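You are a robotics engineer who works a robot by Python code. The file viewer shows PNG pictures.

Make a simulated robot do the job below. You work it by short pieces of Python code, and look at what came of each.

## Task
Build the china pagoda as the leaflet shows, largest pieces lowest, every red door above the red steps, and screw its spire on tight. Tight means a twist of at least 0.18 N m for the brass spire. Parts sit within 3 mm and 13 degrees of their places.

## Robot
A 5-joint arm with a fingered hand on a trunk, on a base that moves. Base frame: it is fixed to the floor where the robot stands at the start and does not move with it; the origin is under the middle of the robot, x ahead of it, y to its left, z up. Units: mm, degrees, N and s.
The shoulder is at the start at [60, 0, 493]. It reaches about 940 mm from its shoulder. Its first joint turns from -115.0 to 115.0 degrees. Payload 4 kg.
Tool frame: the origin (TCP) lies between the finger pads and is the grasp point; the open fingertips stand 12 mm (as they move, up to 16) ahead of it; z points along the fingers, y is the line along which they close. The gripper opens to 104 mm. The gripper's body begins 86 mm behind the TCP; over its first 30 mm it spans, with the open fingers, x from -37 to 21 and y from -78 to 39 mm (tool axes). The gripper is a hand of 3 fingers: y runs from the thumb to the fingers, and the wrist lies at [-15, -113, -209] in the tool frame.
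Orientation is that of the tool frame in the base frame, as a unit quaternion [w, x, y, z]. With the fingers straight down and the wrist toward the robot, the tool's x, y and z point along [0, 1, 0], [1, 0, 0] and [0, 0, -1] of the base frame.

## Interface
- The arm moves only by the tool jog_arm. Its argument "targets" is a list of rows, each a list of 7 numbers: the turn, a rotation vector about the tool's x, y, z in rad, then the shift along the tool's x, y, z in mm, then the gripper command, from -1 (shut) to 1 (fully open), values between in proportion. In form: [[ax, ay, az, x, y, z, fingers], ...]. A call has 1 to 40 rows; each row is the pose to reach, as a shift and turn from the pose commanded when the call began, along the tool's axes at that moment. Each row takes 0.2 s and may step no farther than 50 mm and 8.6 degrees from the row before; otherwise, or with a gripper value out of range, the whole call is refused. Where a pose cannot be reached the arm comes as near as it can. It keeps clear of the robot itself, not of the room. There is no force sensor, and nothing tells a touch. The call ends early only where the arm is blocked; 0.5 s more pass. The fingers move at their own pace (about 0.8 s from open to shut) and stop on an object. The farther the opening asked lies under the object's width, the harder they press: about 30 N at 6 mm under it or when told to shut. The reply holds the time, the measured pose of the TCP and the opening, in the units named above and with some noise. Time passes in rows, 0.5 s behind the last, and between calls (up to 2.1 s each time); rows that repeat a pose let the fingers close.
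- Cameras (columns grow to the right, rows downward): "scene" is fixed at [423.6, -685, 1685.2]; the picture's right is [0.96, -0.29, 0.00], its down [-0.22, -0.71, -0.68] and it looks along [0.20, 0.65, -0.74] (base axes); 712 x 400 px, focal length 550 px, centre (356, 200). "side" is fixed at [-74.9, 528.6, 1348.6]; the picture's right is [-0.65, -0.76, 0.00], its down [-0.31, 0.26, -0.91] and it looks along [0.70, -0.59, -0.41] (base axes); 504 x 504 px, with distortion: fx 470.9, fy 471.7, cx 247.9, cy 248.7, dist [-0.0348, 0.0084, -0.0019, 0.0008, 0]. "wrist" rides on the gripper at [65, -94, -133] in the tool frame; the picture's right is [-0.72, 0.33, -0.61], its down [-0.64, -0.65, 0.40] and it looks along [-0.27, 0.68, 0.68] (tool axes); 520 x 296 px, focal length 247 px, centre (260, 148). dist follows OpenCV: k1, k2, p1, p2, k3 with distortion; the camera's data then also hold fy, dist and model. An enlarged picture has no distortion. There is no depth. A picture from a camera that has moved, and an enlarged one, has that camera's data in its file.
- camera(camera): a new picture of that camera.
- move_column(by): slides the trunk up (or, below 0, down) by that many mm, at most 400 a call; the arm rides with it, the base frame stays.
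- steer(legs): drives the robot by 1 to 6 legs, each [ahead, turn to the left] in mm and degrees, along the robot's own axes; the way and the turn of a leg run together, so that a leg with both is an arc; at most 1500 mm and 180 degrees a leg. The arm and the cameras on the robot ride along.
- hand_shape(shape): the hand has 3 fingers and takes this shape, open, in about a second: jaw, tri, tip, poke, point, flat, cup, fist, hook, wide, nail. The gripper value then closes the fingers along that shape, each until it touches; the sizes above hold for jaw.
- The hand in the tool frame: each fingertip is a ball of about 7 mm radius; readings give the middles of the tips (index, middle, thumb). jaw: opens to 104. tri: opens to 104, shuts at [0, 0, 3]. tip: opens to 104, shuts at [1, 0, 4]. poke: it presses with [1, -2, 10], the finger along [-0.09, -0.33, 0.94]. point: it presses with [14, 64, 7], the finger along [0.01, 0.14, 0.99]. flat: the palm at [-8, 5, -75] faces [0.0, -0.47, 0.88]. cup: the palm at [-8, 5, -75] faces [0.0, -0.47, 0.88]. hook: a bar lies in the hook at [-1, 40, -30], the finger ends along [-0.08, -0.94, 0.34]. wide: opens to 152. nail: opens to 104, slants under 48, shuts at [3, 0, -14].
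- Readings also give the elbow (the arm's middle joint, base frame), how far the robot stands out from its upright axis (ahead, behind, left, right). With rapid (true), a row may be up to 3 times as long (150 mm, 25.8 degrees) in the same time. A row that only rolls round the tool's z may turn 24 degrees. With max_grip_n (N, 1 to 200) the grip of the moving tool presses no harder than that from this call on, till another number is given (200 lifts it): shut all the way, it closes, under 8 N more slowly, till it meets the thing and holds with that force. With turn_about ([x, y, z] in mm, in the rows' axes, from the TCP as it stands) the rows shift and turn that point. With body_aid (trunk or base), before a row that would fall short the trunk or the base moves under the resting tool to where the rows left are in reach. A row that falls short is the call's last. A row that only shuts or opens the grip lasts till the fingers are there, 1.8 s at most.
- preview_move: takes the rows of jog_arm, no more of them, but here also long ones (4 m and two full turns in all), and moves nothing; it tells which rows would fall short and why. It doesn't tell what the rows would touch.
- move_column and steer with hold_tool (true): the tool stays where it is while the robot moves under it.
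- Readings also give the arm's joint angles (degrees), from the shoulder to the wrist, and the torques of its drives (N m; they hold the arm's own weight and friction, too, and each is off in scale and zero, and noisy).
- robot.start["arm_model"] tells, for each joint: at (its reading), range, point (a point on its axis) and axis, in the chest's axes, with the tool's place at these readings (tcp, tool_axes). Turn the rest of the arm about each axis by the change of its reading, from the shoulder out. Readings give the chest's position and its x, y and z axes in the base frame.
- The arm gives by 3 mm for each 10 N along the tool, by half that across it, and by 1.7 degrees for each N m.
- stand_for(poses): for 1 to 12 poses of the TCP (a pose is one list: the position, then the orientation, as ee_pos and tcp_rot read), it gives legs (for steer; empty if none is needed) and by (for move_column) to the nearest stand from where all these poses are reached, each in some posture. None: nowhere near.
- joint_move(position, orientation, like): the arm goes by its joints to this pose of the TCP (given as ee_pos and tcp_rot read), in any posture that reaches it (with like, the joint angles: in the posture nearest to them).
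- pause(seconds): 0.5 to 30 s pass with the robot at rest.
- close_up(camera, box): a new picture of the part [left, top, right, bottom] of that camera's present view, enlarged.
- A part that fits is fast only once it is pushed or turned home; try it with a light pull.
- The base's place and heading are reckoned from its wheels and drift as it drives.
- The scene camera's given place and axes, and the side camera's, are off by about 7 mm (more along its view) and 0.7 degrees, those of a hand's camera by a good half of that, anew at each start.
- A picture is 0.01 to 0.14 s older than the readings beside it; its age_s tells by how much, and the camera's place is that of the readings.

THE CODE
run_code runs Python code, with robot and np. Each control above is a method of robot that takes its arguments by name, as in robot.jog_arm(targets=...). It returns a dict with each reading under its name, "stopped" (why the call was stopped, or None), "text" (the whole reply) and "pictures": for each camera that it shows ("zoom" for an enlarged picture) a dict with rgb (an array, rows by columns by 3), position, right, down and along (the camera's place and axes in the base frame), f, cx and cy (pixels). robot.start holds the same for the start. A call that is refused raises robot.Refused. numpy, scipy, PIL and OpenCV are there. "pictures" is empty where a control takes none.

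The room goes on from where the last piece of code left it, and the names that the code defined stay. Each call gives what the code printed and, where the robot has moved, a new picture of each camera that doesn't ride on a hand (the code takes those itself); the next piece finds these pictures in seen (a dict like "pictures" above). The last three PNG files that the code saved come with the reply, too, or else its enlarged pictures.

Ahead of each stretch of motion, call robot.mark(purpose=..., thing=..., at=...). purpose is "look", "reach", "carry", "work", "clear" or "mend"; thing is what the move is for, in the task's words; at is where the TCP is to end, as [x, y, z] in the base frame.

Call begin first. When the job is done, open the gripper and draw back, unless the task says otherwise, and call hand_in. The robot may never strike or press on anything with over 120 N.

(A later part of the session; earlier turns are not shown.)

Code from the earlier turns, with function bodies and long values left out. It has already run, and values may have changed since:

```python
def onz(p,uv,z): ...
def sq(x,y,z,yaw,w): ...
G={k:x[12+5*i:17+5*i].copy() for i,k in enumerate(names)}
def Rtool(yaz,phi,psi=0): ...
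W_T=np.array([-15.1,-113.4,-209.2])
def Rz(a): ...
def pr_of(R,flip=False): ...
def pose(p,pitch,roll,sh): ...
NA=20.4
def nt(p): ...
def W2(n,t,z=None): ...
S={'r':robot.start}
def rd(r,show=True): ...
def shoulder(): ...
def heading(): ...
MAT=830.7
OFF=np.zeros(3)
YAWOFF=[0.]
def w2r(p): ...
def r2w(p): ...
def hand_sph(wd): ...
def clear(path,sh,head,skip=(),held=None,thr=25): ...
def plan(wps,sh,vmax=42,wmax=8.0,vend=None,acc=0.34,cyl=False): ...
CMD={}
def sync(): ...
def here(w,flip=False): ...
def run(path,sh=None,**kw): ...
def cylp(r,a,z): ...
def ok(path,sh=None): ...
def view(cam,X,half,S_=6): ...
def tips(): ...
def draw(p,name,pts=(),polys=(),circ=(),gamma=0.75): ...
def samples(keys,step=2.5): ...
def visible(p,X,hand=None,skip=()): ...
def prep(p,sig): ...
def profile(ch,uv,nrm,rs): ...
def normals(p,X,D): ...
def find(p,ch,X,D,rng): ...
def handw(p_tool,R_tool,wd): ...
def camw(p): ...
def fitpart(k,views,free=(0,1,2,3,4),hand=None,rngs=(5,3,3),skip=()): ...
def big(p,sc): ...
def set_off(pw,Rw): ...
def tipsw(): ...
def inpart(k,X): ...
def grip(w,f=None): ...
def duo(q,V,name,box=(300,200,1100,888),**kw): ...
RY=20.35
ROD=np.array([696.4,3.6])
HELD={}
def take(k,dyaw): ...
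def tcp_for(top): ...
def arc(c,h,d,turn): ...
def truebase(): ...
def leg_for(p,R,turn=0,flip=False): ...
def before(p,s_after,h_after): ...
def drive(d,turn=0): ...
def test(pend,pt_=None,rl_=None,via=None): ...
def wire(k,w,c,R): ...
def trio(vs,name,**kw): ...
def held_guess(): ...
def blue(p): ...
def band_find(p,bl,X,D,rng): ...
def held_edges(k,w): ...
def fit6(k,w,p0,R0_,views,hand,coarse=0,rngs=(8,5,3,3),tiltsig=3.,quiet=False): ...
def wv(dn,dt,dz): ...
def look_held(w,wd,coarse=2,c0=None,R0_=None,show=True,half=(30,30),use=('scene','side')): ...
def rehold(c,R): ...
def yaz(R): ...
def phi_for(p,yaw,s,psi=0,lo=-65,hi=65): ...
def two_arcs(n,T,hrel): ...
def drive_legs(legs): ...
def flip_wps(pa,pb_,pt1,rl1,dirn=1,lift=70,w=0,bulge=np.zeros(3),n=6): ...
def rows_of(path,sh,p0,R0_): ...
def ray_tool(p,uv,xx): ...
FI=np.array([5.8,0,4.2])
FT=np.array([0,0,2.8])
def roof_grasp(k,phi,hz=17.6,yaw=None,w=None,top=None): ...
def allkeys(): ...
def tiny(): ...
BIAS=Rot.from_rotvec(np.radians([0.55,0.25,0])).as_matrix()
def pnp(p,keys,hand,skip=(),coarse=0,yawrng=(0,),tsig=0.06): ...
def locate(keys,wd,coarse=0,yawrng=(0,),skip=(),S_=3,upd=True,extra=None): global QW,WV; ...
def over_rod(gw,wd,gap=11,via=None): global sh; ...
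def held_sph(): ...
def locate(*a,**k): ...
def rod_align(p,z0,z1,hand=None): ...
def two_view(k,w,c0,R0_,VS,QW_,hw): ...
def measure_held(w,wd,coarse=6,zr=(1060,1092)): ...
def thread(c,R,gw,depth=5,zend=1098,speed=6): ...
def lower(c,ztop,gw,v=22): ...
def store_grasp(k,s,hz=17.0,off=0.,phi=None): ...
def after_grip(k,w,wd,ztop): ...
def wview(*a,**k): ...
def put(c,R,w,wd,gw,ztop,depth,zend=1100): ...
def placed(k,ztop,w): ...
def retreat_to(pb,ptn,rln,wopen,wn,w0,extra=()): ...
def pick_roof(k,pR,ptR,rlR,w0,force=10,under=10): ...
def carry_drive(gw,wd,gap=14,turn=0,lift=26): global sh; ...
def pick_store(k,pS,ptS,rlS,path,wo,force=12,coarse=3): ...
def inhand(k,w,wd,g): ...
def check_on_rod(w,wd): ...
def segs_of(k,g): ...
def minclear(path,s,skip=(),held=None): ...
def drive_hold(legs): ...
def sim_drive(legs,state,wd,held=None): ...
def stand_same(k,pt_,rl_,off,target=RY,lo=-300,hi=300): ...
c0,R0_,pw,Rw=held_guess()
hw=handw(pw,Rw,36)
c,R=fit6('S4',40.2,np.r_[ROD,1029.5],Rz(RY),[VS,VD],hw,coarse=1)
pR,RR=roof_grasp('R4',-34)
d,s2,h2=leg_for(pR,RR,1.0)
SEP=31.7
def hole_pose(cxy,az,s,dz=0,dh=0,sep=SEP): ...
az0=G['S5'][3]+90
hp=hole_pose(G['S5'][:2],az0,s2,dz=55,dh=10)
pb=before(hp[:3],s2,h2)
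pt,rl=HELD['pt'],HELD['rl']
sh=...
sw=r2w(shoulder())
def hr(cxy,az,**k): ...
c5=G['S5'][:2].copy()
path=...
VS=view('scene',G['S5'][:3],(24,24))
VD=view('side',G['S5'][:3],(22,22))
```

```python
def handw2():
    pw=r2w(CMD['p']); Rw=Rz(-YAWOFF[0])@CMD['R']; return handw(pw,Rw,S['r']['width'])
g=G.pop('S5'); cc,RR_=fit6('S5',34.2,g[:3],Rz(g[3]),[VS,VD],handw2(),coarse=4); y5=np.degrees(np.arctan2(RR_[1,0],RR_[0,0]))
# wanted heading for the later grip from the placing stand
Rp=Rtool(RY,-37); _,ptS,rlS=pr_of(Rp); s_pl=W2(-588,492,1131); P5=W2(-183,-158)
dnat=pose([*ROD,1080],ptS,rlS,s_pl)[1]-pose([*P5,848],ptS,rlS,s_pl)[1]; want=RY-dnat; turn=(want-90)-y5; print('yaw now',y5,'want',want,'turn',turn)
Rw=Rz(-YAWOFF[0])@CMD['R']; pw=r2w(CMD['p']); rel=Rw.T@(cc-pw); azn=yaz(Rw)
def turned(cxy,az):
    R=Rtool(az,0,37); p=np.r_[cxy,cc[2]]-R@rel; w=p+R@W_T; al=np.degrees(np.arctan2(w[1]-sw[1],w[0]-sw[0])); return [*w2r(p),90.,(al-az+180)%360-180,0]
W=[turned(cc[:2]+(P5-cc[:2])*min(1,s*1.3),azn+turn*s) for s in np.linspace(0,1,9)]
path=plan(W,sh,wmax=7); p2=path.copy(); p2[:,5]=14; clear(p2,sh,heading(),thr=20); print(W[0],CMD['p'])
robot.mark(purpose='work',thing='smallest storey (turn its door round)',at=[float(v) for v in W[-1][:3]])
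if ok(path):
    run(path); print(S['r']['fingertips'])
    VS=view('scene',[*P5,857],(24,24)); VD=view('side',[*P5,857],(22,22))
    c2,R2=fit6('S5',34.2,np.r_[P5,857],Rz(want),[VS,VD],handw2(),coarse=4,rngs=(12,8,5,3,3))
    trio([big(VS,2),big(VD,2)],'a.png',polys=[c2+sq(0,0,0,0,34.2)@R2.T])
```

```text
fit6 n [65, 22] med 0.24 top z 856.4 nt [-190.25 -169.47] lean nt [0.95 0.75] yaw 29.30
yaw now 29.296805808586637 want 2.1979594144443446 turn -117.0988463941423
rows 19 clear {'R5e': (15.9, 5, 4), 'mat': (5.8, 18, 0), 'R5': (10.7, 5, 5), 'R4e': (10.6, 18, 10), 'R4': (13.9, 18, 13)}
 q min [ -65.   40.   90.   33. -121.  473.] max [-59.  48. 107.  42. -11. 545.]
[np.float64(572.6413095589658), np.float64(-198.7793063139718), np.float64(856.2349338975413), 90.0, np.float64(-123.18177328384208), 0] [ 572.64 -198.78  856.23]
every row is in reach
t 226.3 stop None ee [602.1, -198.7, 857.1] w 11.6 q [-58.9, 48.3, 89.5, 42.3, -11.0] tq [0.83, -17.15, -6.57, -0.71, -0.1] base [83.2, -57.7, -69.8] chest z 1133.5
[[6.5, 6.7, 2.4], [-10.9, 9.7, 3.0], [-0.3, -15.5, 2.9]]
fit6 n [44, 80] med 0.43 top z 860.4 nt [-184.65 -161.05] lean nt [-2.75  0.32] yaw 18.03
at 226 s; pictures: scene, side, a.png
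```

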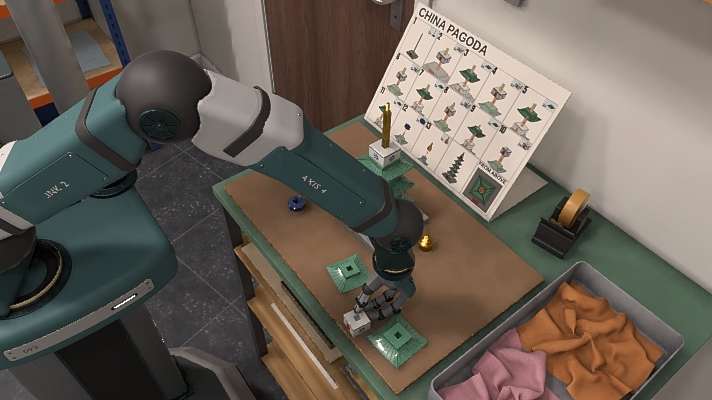

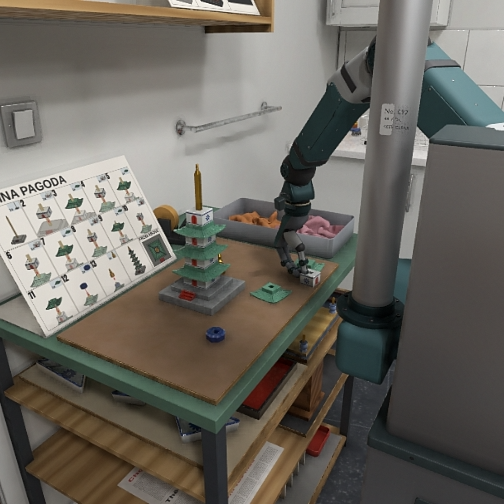

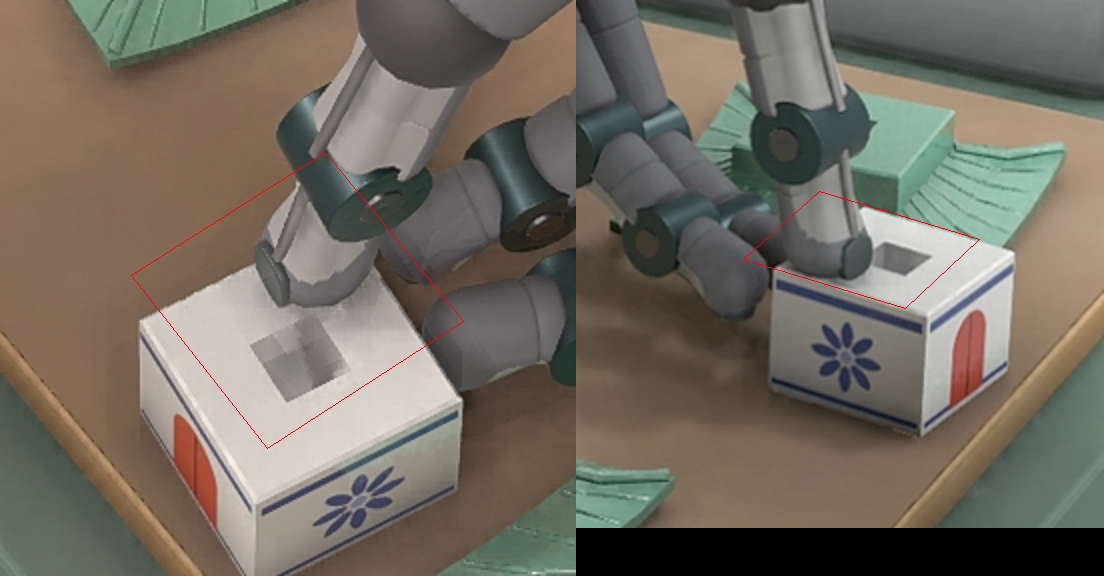

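```python
Pc=[onz(big(VS,2),uv,857.0) for uv in [(140,320),(257,505),(463,402)]]; cen=(Pc[0]+Pc[2])/2; e_=Pc[2]-Pc[1]; yy=np.degrees(np.arctan2(e_[1],e_[0])); print(nt(cen),yy)
c2,R2=fit6('S5',34.2,cen,Rz(yy),[VS,VD],handw2(),coarse=1.6); y5=np.degrees(np.arctan2(R2[1,0],R2[0,0]))
G['S5']=np.array([*c2[:2],856.9,y5,34.2])
o=G['R4'].copy(); V4=view('scene',G['R4'][:3],(30,28)); print(fitpart('R4',[V4],free=(0,1,3),hand=handw2()),G['R4']-o)
dnat=pose([*ROD,1080],ptS,rlS,s_pl)[1]-pose([*c2[:2],848],ptS,rlS,s_pl)[1]; want=RY-dnat; print('turn needed',want-90-y5)
pc=np.r_[c2[:2],MAT+17]
for ph in (-45,-40,-35,-30,0,40,45,50,55):
    _,p_,r_=pr_of(Rtool(0,ph)); R_,al=pose(pc,p_,r_,sw); print(ph,'y_az-face %.1f'%(yaz(R_)-y5),minclear([[*(pc-R_@[0,0,3]),p_,r_,34]],sw,skip=('S5',)))
trio([big(VS,2)],'a.png',polys=[sq(*G['S5'])])
```

```text
[-189.18 -167.84] 12.384751128287856
fit6 n [80, 114] med 0.35 top z 856.4 nt [-188.89 -167.34] lean nt [0.01 0.21] yaw 12.58
(79, 0.45) [0.15 0.1  0.   0.16 0.  ]
turn needed -101.1342799548135
-45 y_az-face 20.1  {'R4e': (24.5, 0, 9), 'R5': (30.0, 0, 5), 'R5e': (28.3, 0, 4), 'mat': (5.4, 0, 0)}
-40 y_az-face 17.1  {'R4e': (22.5, 0, 9), 'mat': (5.8, 0, 0)}
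-35 y_az-face 13.5  {'R4e': (20.4, 0, 9), 'mat': (6.1, 0, 0)}
-30 y_az-face 9.4  {'R4e': (18.1, 0, 9), 'mat': (6.6, 0, 0)}
0 y_az-face -27.5  {'R4': (16.2, 0, 10), 'R4e': (4.9, 0, 9), 'mat': (9.5, 0, 0)}
40 y_az-face -70.6  {'R4': (19.7, 0, 1), 'R4e': (-0.8, 0, 9), 'mat': (2.5, 0, 9)}
45 y_az-face -73.4  {'R4': (20.5, 0, 0), 'R4e': (-0.7, 0, 9), 'mat': (1.9, 0, 9)}
50 y_az-face -75.7  {'R4': (20.7, 0, 0), 'R4e': (-0.5, 0, 9), 'mat': (1.3, 0, 9)}
55 y_az-face -77.6  {'R4': (21.0, 0, 0), 'R4e': (-0.4, 0, 9), 'mat': (0.7, 0, 9)}
at 228 s; pictures: a.png
```

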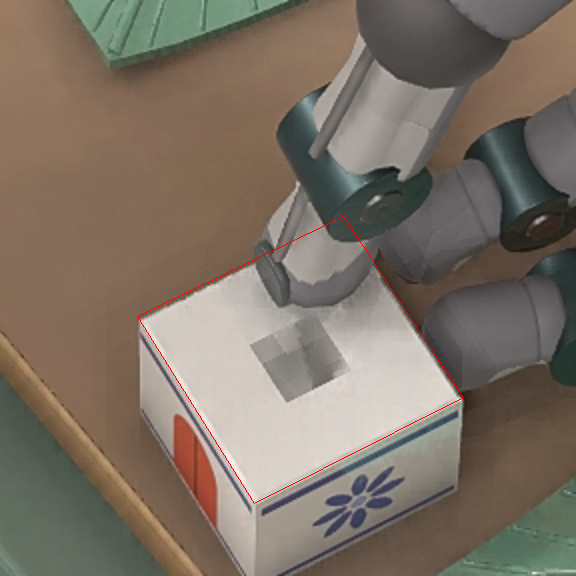

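```python
SHAPE=['jaw']
_hs=hand_sph
def hand_sph(wd):
    H=_hs(wd)
    if SHAPE[0]=='tip':
        H=H.copy(); H[:3,0]=[1.2,2,3]
        H[9:18]=[[-9.5,-4,-44.6,7.5],[-9.7,-1,-37,8],[-10,2,-29.5,10],[-10,11,-29.5,8.5],[-10,21,-29.5,8.5],[-10.5,31,-30,11],[-12,30,-45,10],[-15,27,-63,11],[-18,24,-82,12]]
    return H
PM=np.array([0.4,0,3.2])     # pinch middle in the tool frame (tip shape)
def pinch_state(pc,ph,w,psi=0):
    _,p_,r_=pr_of(Rtool(0,ph,psi)); p=np.array(pc,float)
    for _ in range(3): p=pc-pose(p,p_,r_,sw)[0]@PM
    return [*w2r(p),p_,r_,w]
pc=np.r_[G['S5'][:2],MAT+17]; h0=[*CMD['p'],90,pr_of(CMD['R'])[2],22]
az_=yaz(Rz(-YAWOFF[0])@CMD['R']); h0[4]=(pose(CMD['p'],90,0,sh)[1]-YAWOFF[0]-az_+180)%360-180; print(h0)
W=[[*(CMD['p']+[0,0,2]),90,h0[4],22],[*(CMD['p']+wv(3,0,30)),88,h0[4],26,20],pinch_state(pc+[0,0,48],-28,50)]
path=np.vstack([W[0][:6],plan(W,sh)]); clear(path,sh,heading(),thr=20)
robot.mark(purpose='mend',thing='smallest storey (turn its door round)',at=[float(v) for v in w2r(pc)])
if ok(path):
    run(path); rd(robot.hand_shape(shape='tip')); SHAPE[0]='tip'
    locate(allkeys(),100); o=G['S5'].copy(); VS=view('scene',G['S5'][:3],(24,24)); print(fitpart('S5',[VS],free=(0,1,3),hand=handw2()),G['S5']-o)
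    sw=r2w(shoulder()); pc=np.r_[G['S5'][:2],MAT+17]
    path=plan([here(104),pinch_state(pc+[0,0,30],-28,56)+[14],pinch_state(pc,-28,48)+[12]],sh); clear(path,sh,heading(),thr=20)
    run(path); locate(allkeys(),48); print(S['r']['fingertips'],inpart('S5',tipsw()))
```

```text
[np.float64(601.4127054052076), np.float64(-199.89405508138736), np.float64(856.2349338975413), 90, np.float64(-12.024658798081816), 22]
rows 11 clear {'R4': (14.3, 0, 13), 'R4e': (9.5, 0, 10), 'S5': (2.0, 0, 18), 'mat': (5.4, 0, 0)}
 q min [-60.  28.  90. -26. -41. 349.] max [-59.  48. 132.  43. -12. 545.]
every row is in reach
t 231.1 stop None ee [581.6, -209.2, 899.7] w 48.5 q [-59.6, 28.2, 132.3, -25.6, -41.2] tq [0.5, -14.26, -5.56, -0.74, 0.06] base [83.2, -57.8, -69.8] chest z 1133.5
t 232.0 stop None ee [581.8, -210.4, 900.9] w 100.0 q [-59.6, 28.1, 132.3, -25.5, -41.4] tq [-0.09, -13.56, -6.14, -0.81, 0.06] base [83.2, -57.8, -69.8] chest z 1133.5
pnp {'n': 248, 'med': 0.47, 'inl': 0.98} tool w [ 577.98 -217.32  898.55] shift [ 0.69  0.69 -0.16] rot [0.08 0.06 0.28] dz 1.7
(75, 0.37) [-0.09 -0.18  0.    0.24  0.  ]
rows 5 clear {'S5': (6.5, 4, 0), 'mat': (9.4, 4, 0)}
 q min [-59.  30. 131. -33. -41. 350.] max [-59.  37. 132. -27. -41. 357.]
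t 233.5 stop None ee [579.8, -210.6, 852.5] w 47.3 q [-59.5, 36.6, 130.7, -32.4, -41.5] tq [-0.06, -14.44, -5.19, -0.78, 0.05] base [83.2, -57.8, -69.8] chest z 1133.5
pnp {'n': 102, 'med': 0.49, 'inl': 0.85} tool w [ 577.35 -218.21  851.12] shift [ 0.15 -0.01  0.41] rot [ 0.01 -0.01  0.1 ] dz 1.3
[[-0.7, 30.1, 3.6], [-9.2, -3.7, -48.0], [1.1, -32.3, 3.5]] [[ 30.12   2.96  17.53]
 [ -5.56  14.37  67.28]
 [-31.92  -3.96  16.83]]
at 233 s; pictures: scene, side, a.png
```

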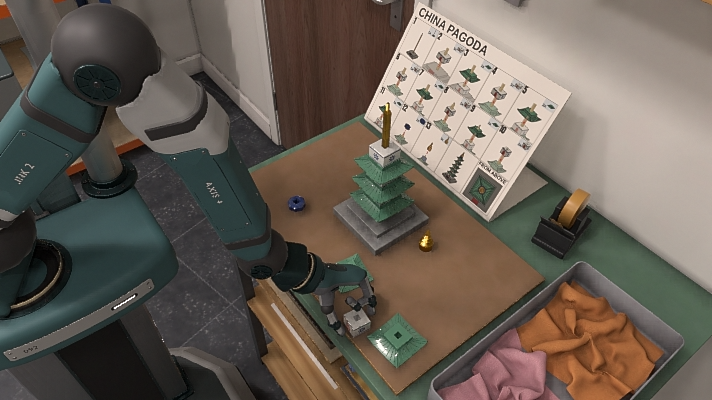

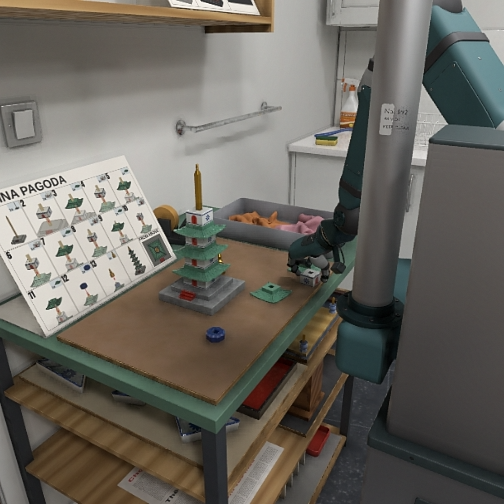

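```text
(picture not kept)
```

```python
def look_S5(yguess,show=True,cg=None):
    g=G.pop('S5'); cg=g[:3] if cg is None else cg; VS=view('scene',cg,(24,24)); VD=view('side',cg,(22,22))
    c,R=fit6('S5',34.2,cg,Rz(yguess),[VS,VD],handw2(),coarse=2.4,rngs=(12,8,5,3,3),tiltsig=6); G['S5']=np.array([*c[:2],856.9,np.degrees(np.arctan2(R[1,0],R[0,0])),34.2])
    if show: trio([big(VS,2),big(VD,2)],'a.png',polys=[c+sq(0,0,0,0,34.2)@R.T])
    return c,R
def sweep(pc,ph0,ph1,w=0,dz=0,wmax=6.5):
    n=max(2,int(abs(ph1-ph0)/8)+1)
    W=[pinch_state(pc+[0,0,dz*min(1,3*s)],ph0+(ph1-ph0)*s,w) for s in np.linspace(0,1,n)]
    return plan(W,sh,wmax=wmax)
def yaz_now(): return yaz(Rz(-YAWOFF[0])@CMD['R'])
grip(0,4); print(S['r']['fingertips'])
pc=r2w(CMD['p'])+Rz(-YAWOFF[0])@CMD['R']@PM; y0=yaz_now(); g0=G['S5'][3]
run(sweep(pc,-28,-5,dz=-0.5)); print(S['r']['fingertips'],'hand turned',yaz_now()-y0)
c,R=look_S5(g0+yaz_now()-y0); print('part turned',G['S5'][3]-g0)
```

```text
t 234.8 stop None ee [580.0, -210.6, 852.2] w 30.7 q [-59.5, 36.6, 130.7, -32.4, -41.5] tq [-0.11, -15.07, -4.38, -0.82, 0.09] base [83.2, -57.8, -69.8] chest z 1133.5
[[-0.5, 21.3, 4.7], [-9.0, -3.9, -51.1], [-0.5, -23.8, 3.4]]
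t 236.7 stop None ee [581.4, -210.5, 853.5] w 28.2 q [-56.9, 35.6, 126.1, -19.1, -8.4] tq [0.2, -14.94, -5.09, -0.69, 0.03] base [83.2, -57.8, -69.8] chest z 1133.5
[[-0.5, 21.3, 4.7], [-9.3, -3.1, -56.5], [-0.5, -23.8, 3.4]] hand turned -28.0234132521285
fit6 n [39, 77] med 0.30 top z 856.5 nt [-189.18 -166.08] lean nt [-0.3   0.12] yaw -9.12
part turned -21.94604332223006
at 237 s; pictures: scene, side, a.png
```

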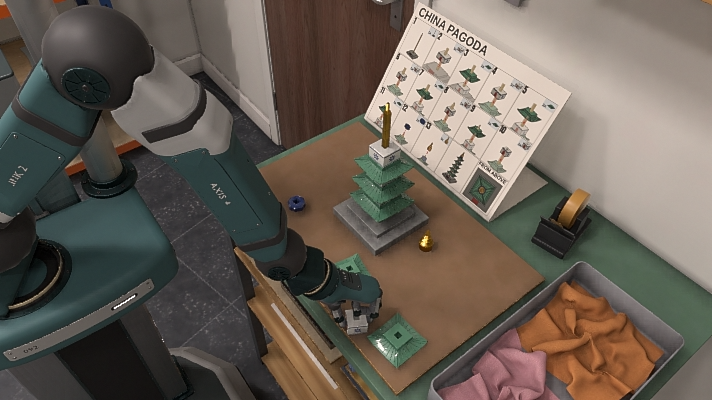

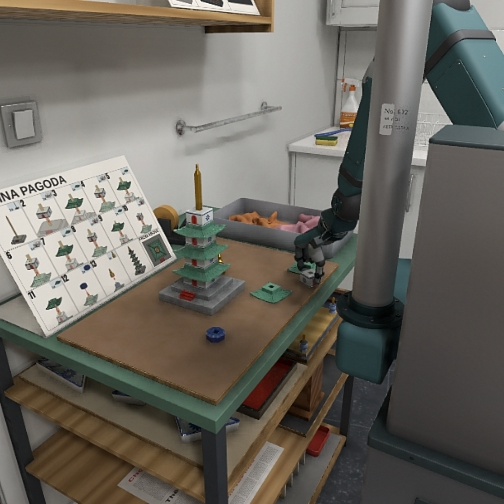

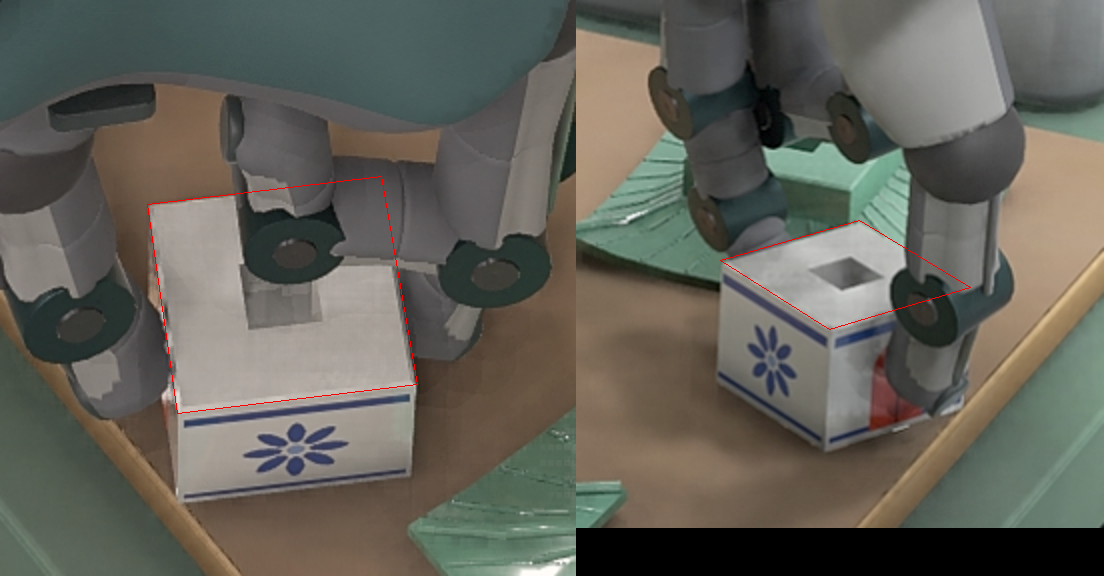

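```python
pc=r2w(CMD['p'])+Rz(-YAWOFF[0])@CMD['R']@PM; y0=yaz_now(); g0=G['S5'][3]
path=sweep(pc,-5,50); p2=path.copy(); p2[:,5]=30; clear(p2,sh,heading(),skip=('S5',),thr=20)
if ok(path):
    run(path); print(S['r']['fingertips'],'hand turned',yaz_now()-y0)
    c,R=look_S5(g0+yaz_now()-y0+2); print('part turned',G['S5'][3]-g0)
```

```text
rows 14 clear {'R4e': (6.4, 11, 0), 'mat': (9.6, 0, 0), 'R4': (19.1, 7, 1)}
 q min [-57.  36. 126. -64.  -6. 325.] max [-53.  48. 137. -19.  63. 381.]
every row is in reach
t 239.8 stop None ee [578.4, -213.3, 850.9] w 28.3 q [-53.3, 48.2, 136.8, -63.8, 63.1] tq [-0.21, -14.56, -2.54, -1.13, 0.03] base [83.2, -57.8, -69.8] chest z 1133.5
[[-0.5, 21.3, 4.7], [-9.3, -3.1, -56.5], [0.9, -23.7, 3.4]] hand turned -55.614656325927
fit6 n [68, 59] med 0.35 top z 857.6 nt [-188.48 -166.08] lean nt [-1.69 -0.15] yaw -64.85
part turned -55.737456058504186
at 240 s; pictures: scene, side, a.png
```

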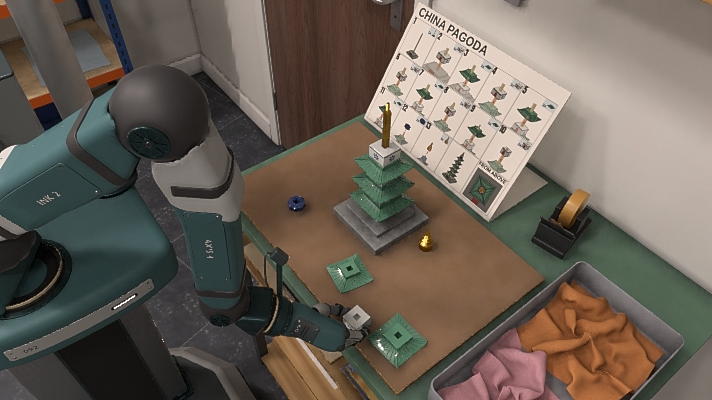

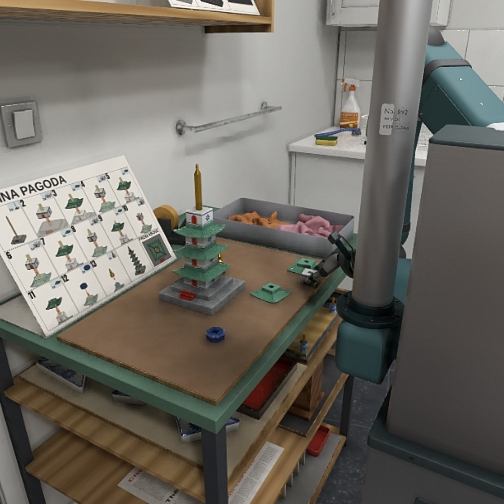

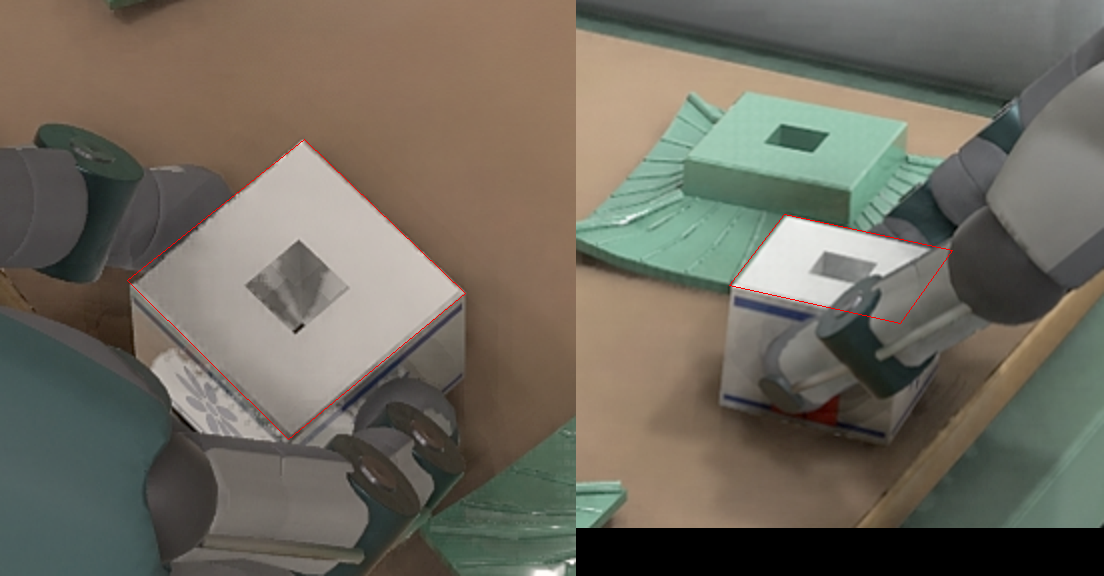

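```python
g=G['S5']; g[3]+=90   # face pair for the next grip; the door looks along g[3]+90
pc=np.r_[g[:2],MAT+17]
dnat=pose([*ROD,1080],ptS,rlS,W2(-588,480,1131))[1]-pose([*g[:2],848],ptS,rlS,W2(-588,480,1131))[1]; want=RY-dnat; print('want',want,'now',g[3])
ph1=phi_for(pc,g[3],sw); print(ph1)
pcn=r2w(CMD['p'])+Rz(-YAWOFF[0])@CMD['R']@PM
W=[pinch_state(pcn+(pc-pcn)*s+[0,0,8*np.sin(np.pi*min(s*.9+.1,1))**.5],50+(ph1-50)*s,58) for s in np.linspace(0,1,10)]
W[0]=pinch_state(pcn,50,58); W[-1]=pinch_state(pc,ph1,50)
path=np.vstack([pinch_state(pcn,50,48),pinch_state(pcn,50,58),plan(W,sh,wmax=8.4)]); clear(path,sh,heading(),thr=15)
if ok(path):
    run(path); grip(0,4)
    ph2=phi_for(pc,want,sw); y0=yaz_now(); g0=G['S5'][3]
    run(sweep(pc,ph1,ph2,dz=-0.4)); c,R=look_S5(want); print('hand',yaz_now()-y0,'part',G['S5'][3]-g0,'error',G['S5'][3]-want)
```

```text
want 1.3062458159966575 now 25.14606094453285
-33.15902022781935
rows 20 clear {'R4e': (3.7, 1, 0), 'S5': (4.5, 10, 18), 'mat': (9.3, 19, 0), 'R4': (9.9, 5, 0)}
 q min [-60.  34. 126. -64. -47. 325.] max [-53.  48. 137. -18.  63. 380.]
every row is in reach
t 245.1 stop None ee [580.1, -208.6, 851.6] w 49.8 q [-60.2, 37.8, 132.3, -38.1, -47.4] tq [0.22, -14.53, -4.77, -0.94, 0.1] base [83.2, -57.8, -69.8] chest z 1133.5
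t 246.6 stop None ee [580.1, -208.5, 851.6] w 31.4 q [-60.2, 37.7, 132.3, -38.1, -47.4] tq [-0.09, -15.06, -4.7, -0.89, 0.03] base [83.2, -57.8, -69.8] chest z 1133.5
t 248.5 stop None ee [581.1, -211.5, 851.8] w 31.4 q [-57.8, 35.7, 126.6, -20.6, -18.3] tq [-0.5, -14.7, -5.83, -0.65, 0.02] base [83.2, -57.8, -69.8] chest z 1133.5
fit6 n [50, 81] med 0.24 top z 856.7 nt [-190.11 -165.45] lean nt [-0.37 -0.63] yaw 3.25
hand -23.93974518443513 part -21.900343249567776 error 1.9394718789684147
at 249 s; pictures: scene, side, a.png
```

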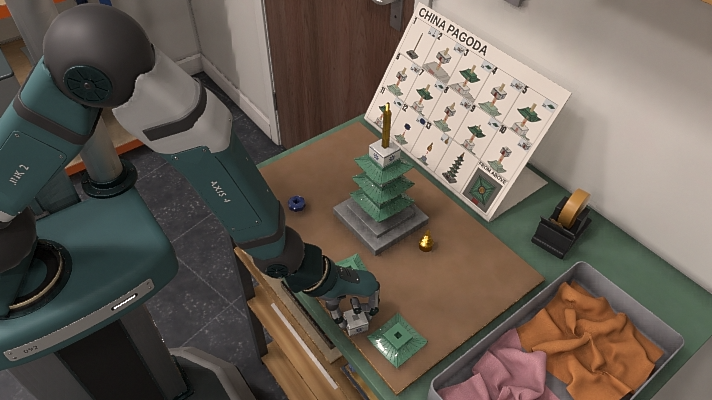

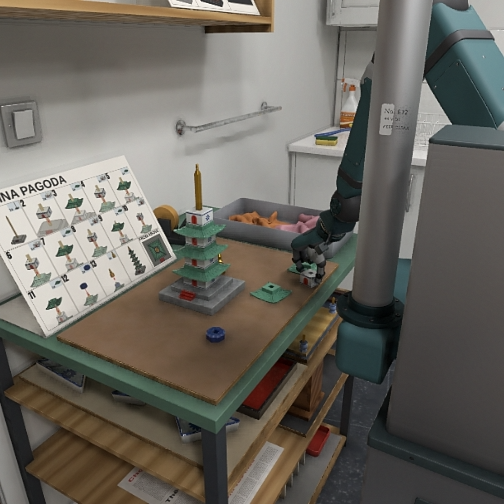

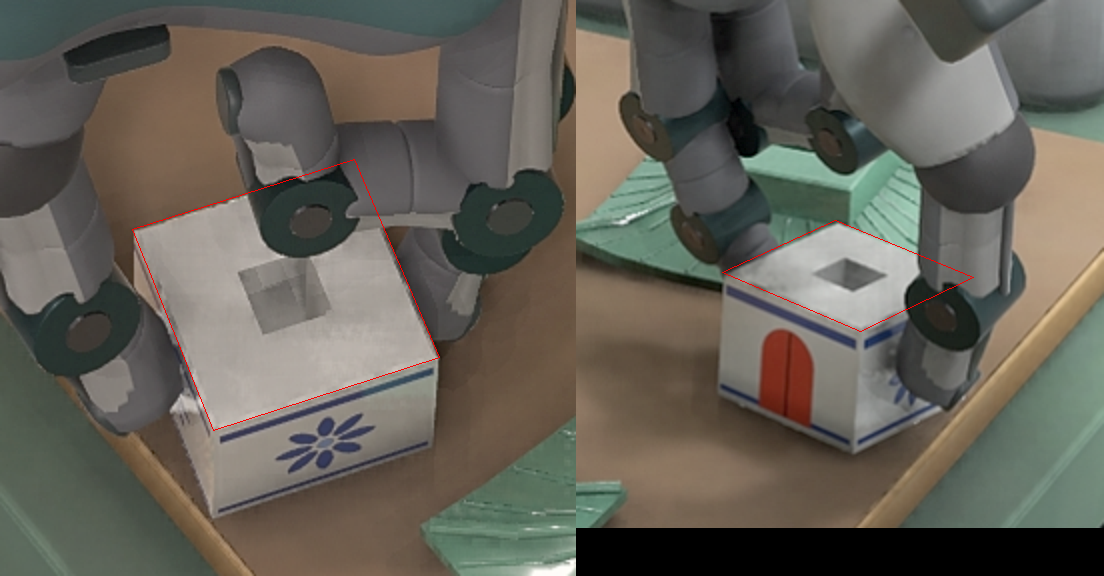

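```python
ph3=phi_for(pc,want-2.0,sw); run(np.array([pinch_state(pc-[0,0,.4],ph3,0)]))
pR,RR=roof_grasp('R4',-34); _,ptR,rlR=pr_of(RR)
Rg=Rz(-YAWOFF[0])@pose(w2r(pR),ptR,rlR,sh)[0]; print('misalign',yaz(Rg)-yaz(RR))
st0=pinch_state(pc-[0,0,.4],ph3,48); pb=w2r(pR+[0,0,45])
path=np.vstack([st0,plan([st0,pinch_state(pc+[0,0,26],ph3,48)+[18],[*(w2r(pR+wv(-12,22,52))),ptR,rlR,50],[*pb,ptR,rlR,50]],sh)]); G['S5'][3]-=2; clear(path,sh,heading(),thr=15)
robot.mark(purpose='reach',thing='fourth roof',at=[float(v) for v in w2r(pR)])
if ok(path):
    run(path); rd(robot.hand_shape(shape='jaw')); SHAPE[0]='jaw'
    c,R=look_S5(want,show=False); locate(allkeys(),100)
    clear(np.array([[*w2r(pR+[0,0,dz]),ptR,rlR,w] for dz,w in ((45,100),(25,70),(10,48),(0,46))]),sh,heading(),thr=20)
```

```text
t 249.2 stop None ee [581.4, -211.4, 851.7] w 31.4 q [-57.6, 35.7, 126.3, -20.0, -16.0] tq [-0.32, -14.6, -5.75, -0.64, 0.06] base [83.2, -57.8, -69.8] chest z 1133.5
misalign 0.06632299827234078
rows 10 clear {'R4e': (14.5, 0, 0), 'S5': (5.1, 0, 18), 'mat': (9.2, 0, 0)}
 q min [-58.  29. 124. -34. -44. 359.] max [-56.  36. 130. -17. -16. 395.]
every row is in reach
t 252.5 stop None ee [641.0, -260.7, 900.1] w 49.1 q [-55.7, 35.5, 123.2, -31.5, -44.5] tq [0.03, -16.36, -6.13, -1.04, 0.06] base [83.2, -57.8, -69.8] chest z 1133.5
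t 253.4 stop None ee [638.9, -260.3, 898.9] w 94.7 q [-55.8, 35.5, 123.4, -31.7, -44.5] tq [-0.07, -15.87, -6.28, -1.0, 0.07] base [83.2, -57.8, -69.8] chest z 1133.5
fit6 n [22, 131] med 0.26 top z 856.5 nt [-189.61 -165.25] lean nt [ 0.04 -0.11] yaw 0.55
pnp {'n': 146, 'med': 0.74, 'inl': 0.9} tool w [ 635.34 -268.39  896.74] shift [ 0.17 -0.68 -1.06] rot [ 0.04  0.07 -0.09] dz 2.4
rows 4 clear {'R4': (5.3, 3, 0), 'R4e': (4.0, 3, 18), 'S5': (19.5, 3, 22), 'mat': (10.6, 3, 18)}
 q min [-56.  35. 122. -37. -44. 394.] max [-56.  43. 124. -32. -44. 404.]
at 255 s; pictures: scene, side, a.png
```

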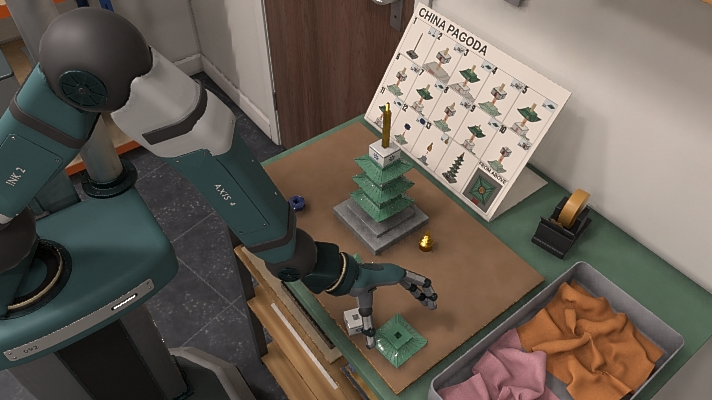

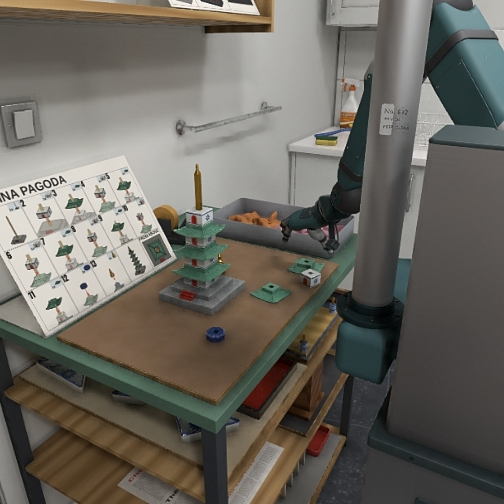

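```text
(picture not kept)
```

```python
def pick_roof(k,pR,ptR,rlR,w0,force=10,under=10,vin=26):
    w=G[k][4]; wo=w+10
    pg=w2r(pR+[0,0,-0.3])
    path=plan([here(w0),[*(pg+[0,0,16]),ptR,rlR,wo,vin],[*pg,ptR,rlR,wo,9]],sh); clear(path,sh,heading(),thr=12); run(path)
    locate(allkeys(),wo); F=np.array([FI+[0,w/2+5,0],FT-[0,w/2+5,0]]); T_=inpart(k,S['pw']+F@S['Rw'].T); print('contacts',T_)
    e=np.array([-T_[:,0].mean(),-T_[:,1].mean(),17.2-T_[:,2].mean()])
    if abs(e[2])>0.8 or np.abs(e[:2]).max()>1.6:
        print('correct',e); run(np.array([[*(CMD['p']+Rz(YAWOFF[0]+G[k][3])@e),ptR,rlR,wo]]))
    grip(w-under,force); print(S['r']['fingertips'])
    S['pw']=r2w(CMD['p']); o=G[k].copy(); VS=view('scene',G[k][:3],(30,26)); fitpart(k,[VS],free=(0,1,3),hand=handw2()); print('moved',G[k]-o)
    S['Rw']=BIAS@Rz(-YAWOFF[0])@CMD['R']; print(inpart(k,tipsw())); trio([VS],'a.png',circ=tipsw(),polys=[sq(*G[k])]); return w-under
GW=pick_roof('R4',pR,ptR,rlR,104,vin=12)
take('R4',RY-G['R4'][3]); HELD['h']=20; path,d=carry_drive(GW,32)
```

```text
rows 5 clear {'R4': (5.1, 4, 0), 'R4e': (3.7, 4, 18), 'mat': (10.4, 4, 18)}
 q min [-56.  37. 122. -37. -44. 396.] max [-56.  43. 123. -33. -44. 404.]
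t 258.9 stop None ee [639.6, -259.7, 855.4] w 42.9 q [-55.9, 42.8, 121.5, -37.0, -44.4] tq [-0.19, -17.11, -5.11, -1.0, 0.04] base [83.2, -57.8, -69.8] chest z 1133.5
pnp {'n': 127, 'med': 0.78, 'inl': 0.81} tool w [ 635.81 -267.19  851.63] shift [ 0.63  0.51 -0.88] rot [0.04 0.08 0.02] dz 3.2
contacts [[ 23.83   0.39  16.36]
 [-22.26   0.15  16.5 ]]
t 260.2 stop None ee [639.7, -259.6, 855.5] w 32.2 q [-55.9, 42.8, 121.5, -37.1, -44.4] tq [-0.11, -16.98, -5.62, -1.05, 0.04] base [83.2, -57.8, -69.8] chest z 1133.5
[[6.4, 21.7, 3.5], [-10.6, 21.5, 2.9], [-0.1, -22.7, 1.8]]
moved [-0.04  0.61  0.    0.1   0.  ]
[[ 22.53   0.75  16.52]
 [ 20.24 -12.96  26.32]
 [-22.36   0.07  17.37]]
held [ 1.76 -0.37  1.26] az -14.89874699724193 -> -18.490149613987818
leg -391.7 0 shoulder nt [-588.78  491.76] head -91.3 q [-52.  40.  62.  25. -44.] D 634
rows 14 clear {'held-S5': (13.2, 0), 'mat': (20.6, 0, 0), 'held-mat': (10.5, 0)}
 q min [-56.  26.  62. -36. -44. 396.] max [-52.  41. 123.  26. -44. 634.]
pre nt [  -8.17 -392.86]
at 260 s; pictures: scene, side, a.png
```

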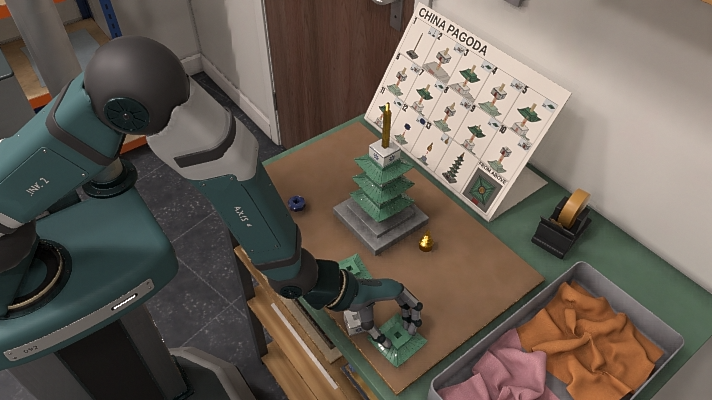

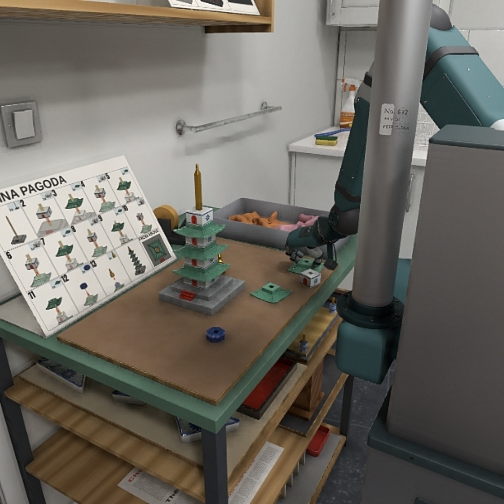

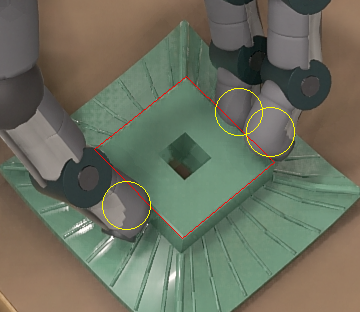

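```python
robot.mark(purpose='carry',thing='fourth roof',at=[float(v) for v in w2r(tcp_for([*ROD,1049.5]))])
if ok(path):
    run(path); print(S['r']['fingertips'])
    if S['r']['width']>27.5:
        drive(d,0); sh=shoulder(); c,R=measure_held(35.9,32,coarse=14,zr=(1050,1092))
```

```text
every row is in reach
t 263.5 stop None ee [831.0, -354.7, 1164.3] w 30.5 q [-52.3, 39.8, 61.9, 25.2, -44.4] tq [-0.03, -21.77, -12.03, -1.14, -0.01] base [83.2, -57.8, -69.8] chest z 1133.5
[[6.4, 21.7, 3.5], [-10.6, 21.5, 2.9], [-0.3, -21.9, 3.2]]
t 266.0 stop None ee [696.0, 12.0, 1163.5] w 30.5 q [-52.3, 39.8, 62.0, 25.2, -44.3] tq [-1.18, -21.36, -12.78, -0.98, 0.1] base [-55.6, 311.6, -69.9] chest z 1133.1
pnp {'n': 114, 'med': 0.49, 'inl': 0.87} tool w [ 697.74   -1.03 1161.16] shift [ 0.51 -3.59 -0.9 ] rot [ 0.07  0.07 -0.51] dz 3.1
 rod edges [ 0.   -0.46]
 rod edges [0.22 0.29]
fit6 n [56] med 0.13 top z 1158.6 nt [-0.62 -5.52] lean nt [ 1.24 -1.14] yaw 19.23
fit6 n [93] med 0.32 top z 1166.5 nt [ -9.29 -12.55] lean nt [ 1.72 -2.77] yaw 21.56
 two views: nt [-1.58 -4.02] z [1159.32 1158.19] lean [ 1.47 -1.96] yaw 20.39
 tips in part [[ 22.49   2.31  -1.4 ]
 [ 20.13 -11.23   8.63]
 [-21.56   0.12  -2.45]]
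at 266 s; pictures: scene, side, a.png
```

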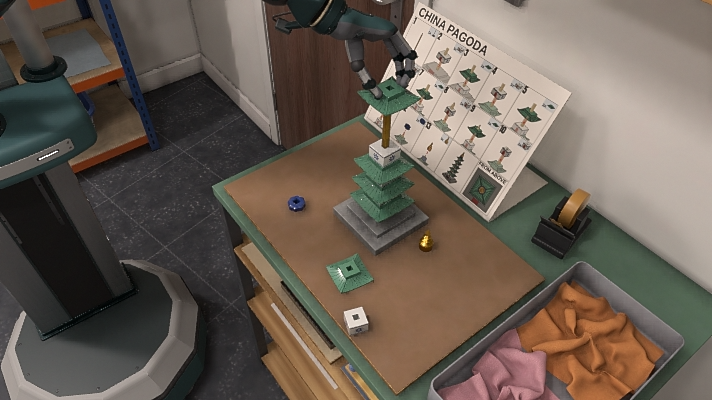

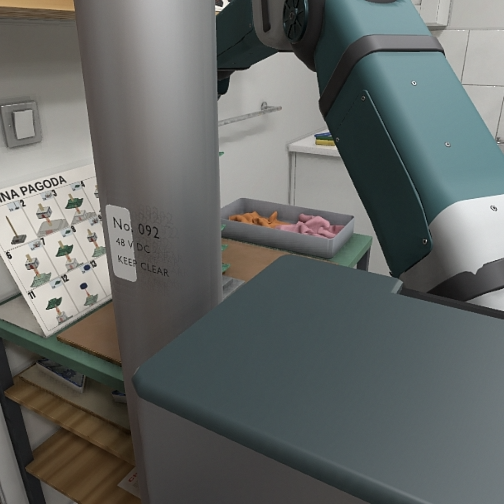

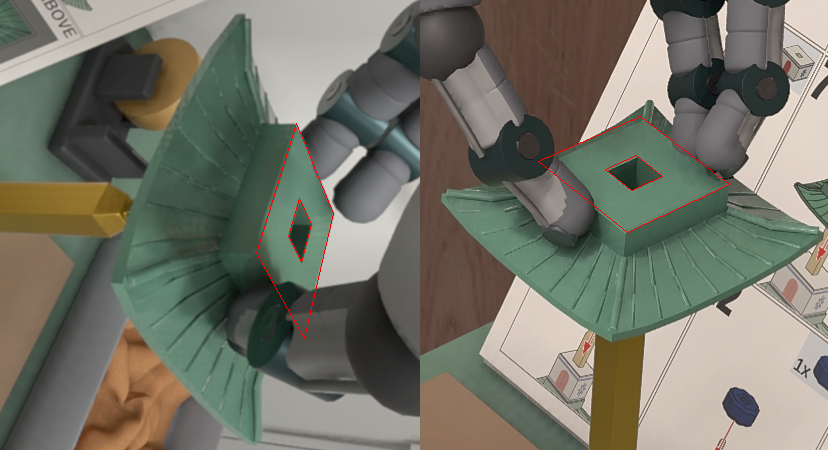

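```python
import inspect
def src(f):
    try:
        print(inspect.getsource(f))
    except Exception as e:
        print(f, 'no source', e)
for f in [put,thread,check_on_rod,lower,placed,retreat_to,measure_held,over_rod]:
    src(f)
print(c,R,GW,HELD)
```

```text
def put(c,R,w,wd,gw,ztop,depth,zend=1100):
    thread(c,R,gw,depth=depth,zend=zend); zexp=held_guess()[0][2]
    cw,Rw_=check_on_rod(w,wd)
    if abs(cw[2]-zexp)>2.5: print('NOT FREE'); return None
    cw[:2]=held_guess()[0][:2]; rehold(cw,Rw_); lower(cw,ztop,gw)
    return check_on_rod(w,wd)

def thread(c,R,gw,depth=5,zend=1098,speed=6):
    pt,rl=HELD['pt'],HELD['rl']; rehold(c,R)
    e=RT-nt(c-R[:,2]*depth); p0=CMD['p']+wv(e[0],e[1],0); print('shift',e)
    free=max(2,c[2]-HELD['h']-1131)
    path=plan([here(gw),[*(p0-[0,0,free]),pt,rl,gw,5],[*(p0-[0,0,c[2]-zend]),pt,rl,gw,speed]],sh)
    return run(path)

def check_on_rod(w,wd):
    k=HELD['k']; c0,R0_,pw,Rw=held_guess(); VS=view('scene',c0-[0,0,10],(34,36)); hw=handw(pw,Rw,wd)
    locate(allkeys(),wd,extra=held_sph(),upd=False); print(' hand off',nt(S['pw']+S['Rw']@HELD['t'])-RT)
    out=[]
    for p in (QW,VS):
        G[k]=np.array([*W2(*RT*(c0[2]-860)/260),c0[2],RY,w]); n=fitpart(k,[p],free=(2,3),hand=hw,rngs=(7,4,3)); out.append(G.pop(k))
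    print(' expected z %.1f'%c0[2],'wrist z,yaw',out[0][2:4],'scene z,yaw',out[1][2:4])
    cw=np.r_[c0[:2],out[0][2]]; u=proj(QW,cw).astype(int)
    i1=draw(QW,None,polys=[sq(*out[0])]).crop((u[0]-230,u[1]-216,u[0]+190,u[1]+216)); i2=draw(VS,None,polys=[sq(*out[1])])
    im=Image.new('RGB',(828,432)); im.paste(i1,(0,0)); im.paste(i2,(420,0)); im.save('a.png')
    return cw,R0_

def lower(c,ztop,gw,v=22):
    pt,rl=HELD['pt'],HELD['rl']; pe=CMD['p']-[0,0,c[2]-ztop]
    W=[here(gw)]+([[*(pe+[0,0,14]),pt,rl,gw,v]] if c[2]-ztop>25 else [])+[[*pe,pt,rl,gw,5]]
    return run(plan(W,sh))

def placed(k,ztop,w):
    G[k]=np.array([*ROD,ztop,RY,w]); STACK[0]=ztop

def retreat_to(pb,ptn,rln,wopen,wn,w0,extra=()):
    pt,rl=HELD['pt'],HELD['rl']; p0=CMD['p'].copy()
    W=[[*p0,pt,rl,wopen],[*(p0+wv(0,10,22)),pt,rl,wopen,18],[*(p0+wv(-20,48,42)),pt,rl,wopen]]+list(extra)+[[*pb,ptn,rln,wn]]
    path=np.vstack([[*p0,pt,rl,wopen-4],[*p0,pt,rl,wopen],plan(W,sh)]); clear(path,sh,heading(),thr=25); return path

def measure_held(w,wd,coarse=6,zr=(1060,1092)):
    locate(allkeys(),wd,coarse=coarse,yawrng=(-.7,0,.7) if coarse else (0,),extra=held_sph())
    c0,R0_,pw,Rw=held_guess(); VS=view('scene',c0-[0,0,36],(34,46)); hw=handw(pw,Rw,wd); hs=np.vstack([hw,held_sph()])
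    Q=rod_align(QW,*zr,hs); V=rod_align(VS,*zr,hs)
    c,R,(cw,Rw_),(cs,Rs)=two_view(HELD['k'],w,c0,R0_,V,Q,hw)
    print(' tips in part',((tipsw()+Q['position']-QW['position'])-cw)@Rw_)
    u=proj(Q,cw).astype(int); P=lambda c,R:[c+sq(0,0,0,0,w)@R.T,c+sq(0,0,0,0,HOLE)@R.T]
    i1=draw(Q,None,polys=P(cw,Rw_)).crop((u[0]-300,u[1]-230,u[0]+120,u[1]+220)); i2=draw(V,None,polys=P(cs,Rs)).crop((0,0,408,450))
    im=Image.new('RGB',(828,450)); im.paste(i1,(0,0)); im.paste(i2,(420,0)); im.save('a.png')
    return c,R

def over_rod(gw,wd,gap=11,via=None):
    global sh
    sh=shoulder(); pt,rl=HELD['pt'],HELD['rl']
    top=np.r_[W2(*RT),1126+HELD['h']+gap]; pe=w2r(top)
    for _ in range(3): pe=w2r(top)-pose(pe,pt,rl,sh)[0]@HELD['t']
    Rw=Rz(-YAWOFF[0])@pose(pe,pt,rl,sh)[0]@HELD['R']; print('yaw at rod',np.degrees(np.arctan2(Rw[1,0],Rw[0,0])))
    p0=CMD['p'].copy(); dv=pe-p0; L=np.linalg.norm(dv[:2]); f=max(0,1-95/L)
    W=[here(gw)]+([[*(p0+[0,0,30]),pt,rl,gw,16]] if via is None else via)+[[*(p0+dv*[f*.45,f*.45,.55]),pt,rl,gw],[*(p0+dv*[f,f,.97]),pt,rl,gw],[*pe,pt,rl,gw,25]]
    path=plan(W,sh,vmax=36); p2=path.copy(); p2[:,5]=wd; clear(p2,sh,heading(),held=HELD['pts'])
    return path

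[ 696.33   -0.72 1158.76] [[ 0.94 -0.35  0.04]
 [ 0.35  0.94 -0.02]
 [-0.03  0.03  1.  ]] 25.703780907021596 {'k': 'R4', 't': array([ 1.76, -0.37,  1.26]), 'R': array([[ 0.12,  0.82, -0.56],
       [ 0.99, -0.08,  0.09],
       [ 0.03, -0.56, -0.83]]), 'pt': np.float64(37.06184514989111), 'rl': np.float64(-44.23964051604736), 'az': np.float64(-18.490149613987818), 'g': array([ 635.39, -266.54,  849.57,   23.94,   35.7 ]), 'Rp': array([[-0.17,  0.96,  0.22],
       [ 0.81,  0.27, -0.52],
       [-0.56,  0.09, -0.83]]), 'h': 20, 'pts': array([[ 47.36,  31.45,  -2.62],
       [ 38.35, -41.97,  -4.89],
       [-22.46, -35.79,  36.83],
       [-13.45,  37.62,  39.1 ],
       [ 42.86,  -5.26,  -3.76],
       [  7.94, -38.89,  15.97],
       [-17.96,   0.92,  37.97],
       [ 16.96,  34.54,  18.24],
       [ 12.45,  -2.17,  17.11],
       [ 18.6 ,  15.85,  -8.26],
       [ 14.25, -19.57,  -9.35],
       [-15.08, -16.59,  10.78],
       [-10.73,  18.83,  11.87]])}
at 266 s; pictures: none, as the robot has not moved
```

```python
robot.mark(purpose='carry',thing='fourth roof',at=[float(v) for v in w2r(np.r_[ROD,1047])])
c[2]=1159.3; res_=put(c,R,35.9,32,GW,1049.5,8)
print(res_); print(S['r']['text'])
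```

```text
shift [2.08 3.25]
t 268.4 stop None ee [696.4, 16.8, 1104.4] w 30.4 q [-52.6, 41.8, 68.2, 16.9, -44.2] tq [-1.61, -21.04, -11.11, -1.08, 0.12] base [-55.6, 311.5, -69.8] chest z 1133.0
pnp {'n': 112, 'med': 0.5, 'inl': 0.96} tool w [ 698.55    3.6  1102.57] shift [-0.01  0.86  0.71] rot [0.07 0.06 0.25] dz 2.4
 hand off [0.49 0.55]
 expected z 1100.0 wrist z,yaw [1100.11   16.65] scene z,yaw [1099.58   19.18]
t 270.0 stop None ee [695.5, 15.2, 1055.1] w 30.4 q [-52.6, 44.8, 71.5, 10.7, -44.2] tq [-1.38, -20.93, -10.33, -0.87, 0.16] base [-55.6, 311.5, -69.8] chest z 1133.0
pnp {'n': 127, 'med': 0.26, 'inl': 1.0} tool w [ 697.97    4.17 1052.15] shift [-0.59  1.43  0.91] rot [-0.   -0.03  0.31] dz 2.2
 hand off [0.14 1.28]
 expected z 1049.5 wrist z,yaw [1049.42   18.49] scene z,yaw [1048.7    19.48]
(array([ 697.14,    3.05, 1049.42]), array([[ 0.94, -0.35,  0.04],
       [ 0.35,  0.94, -0.02],
       [-0.03,  0.04,  1.  ]]))
t: 270.0
ee_pos: [695.5, 15.2, 1055.1]
tcp_rot: [0.263, 0.581, 0.758, -0.137]
width: 30.4
shape: jaw
fingertips: [[6.4, 21.7, 3.5], [-11.0, 17.9, 2.0], [1.1, -23.4, 1.7]]
joint angles: [-52.6, 44.8, 0.0, 71.5, 0.0, 10.7, -44.2]
joint torques: [-1.38, -20.93, 0.4, -10.33, 0.04, -0.87, 0.16]
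elbow: [219.4, 177.6, 1347.1]
joints allow a turn about the tool's z of: [0.0, 0.0]
trunk travel left (down, up): [-646.0, 344.0]
robot x, y, heading: [-55.6, 311.5, -69.8]
stands out: [559.0, 286.0, 657.0, 326.0]
chest position: [-52.4, 312.0, 1133.0]
chest axes: [[0.3448, -0.9387, 0.0], [0.9387, 0.3448, -0.0001], [0.0001, 0.0, 1.0]]
at 270 s; pictures: scene, side, a.png
```

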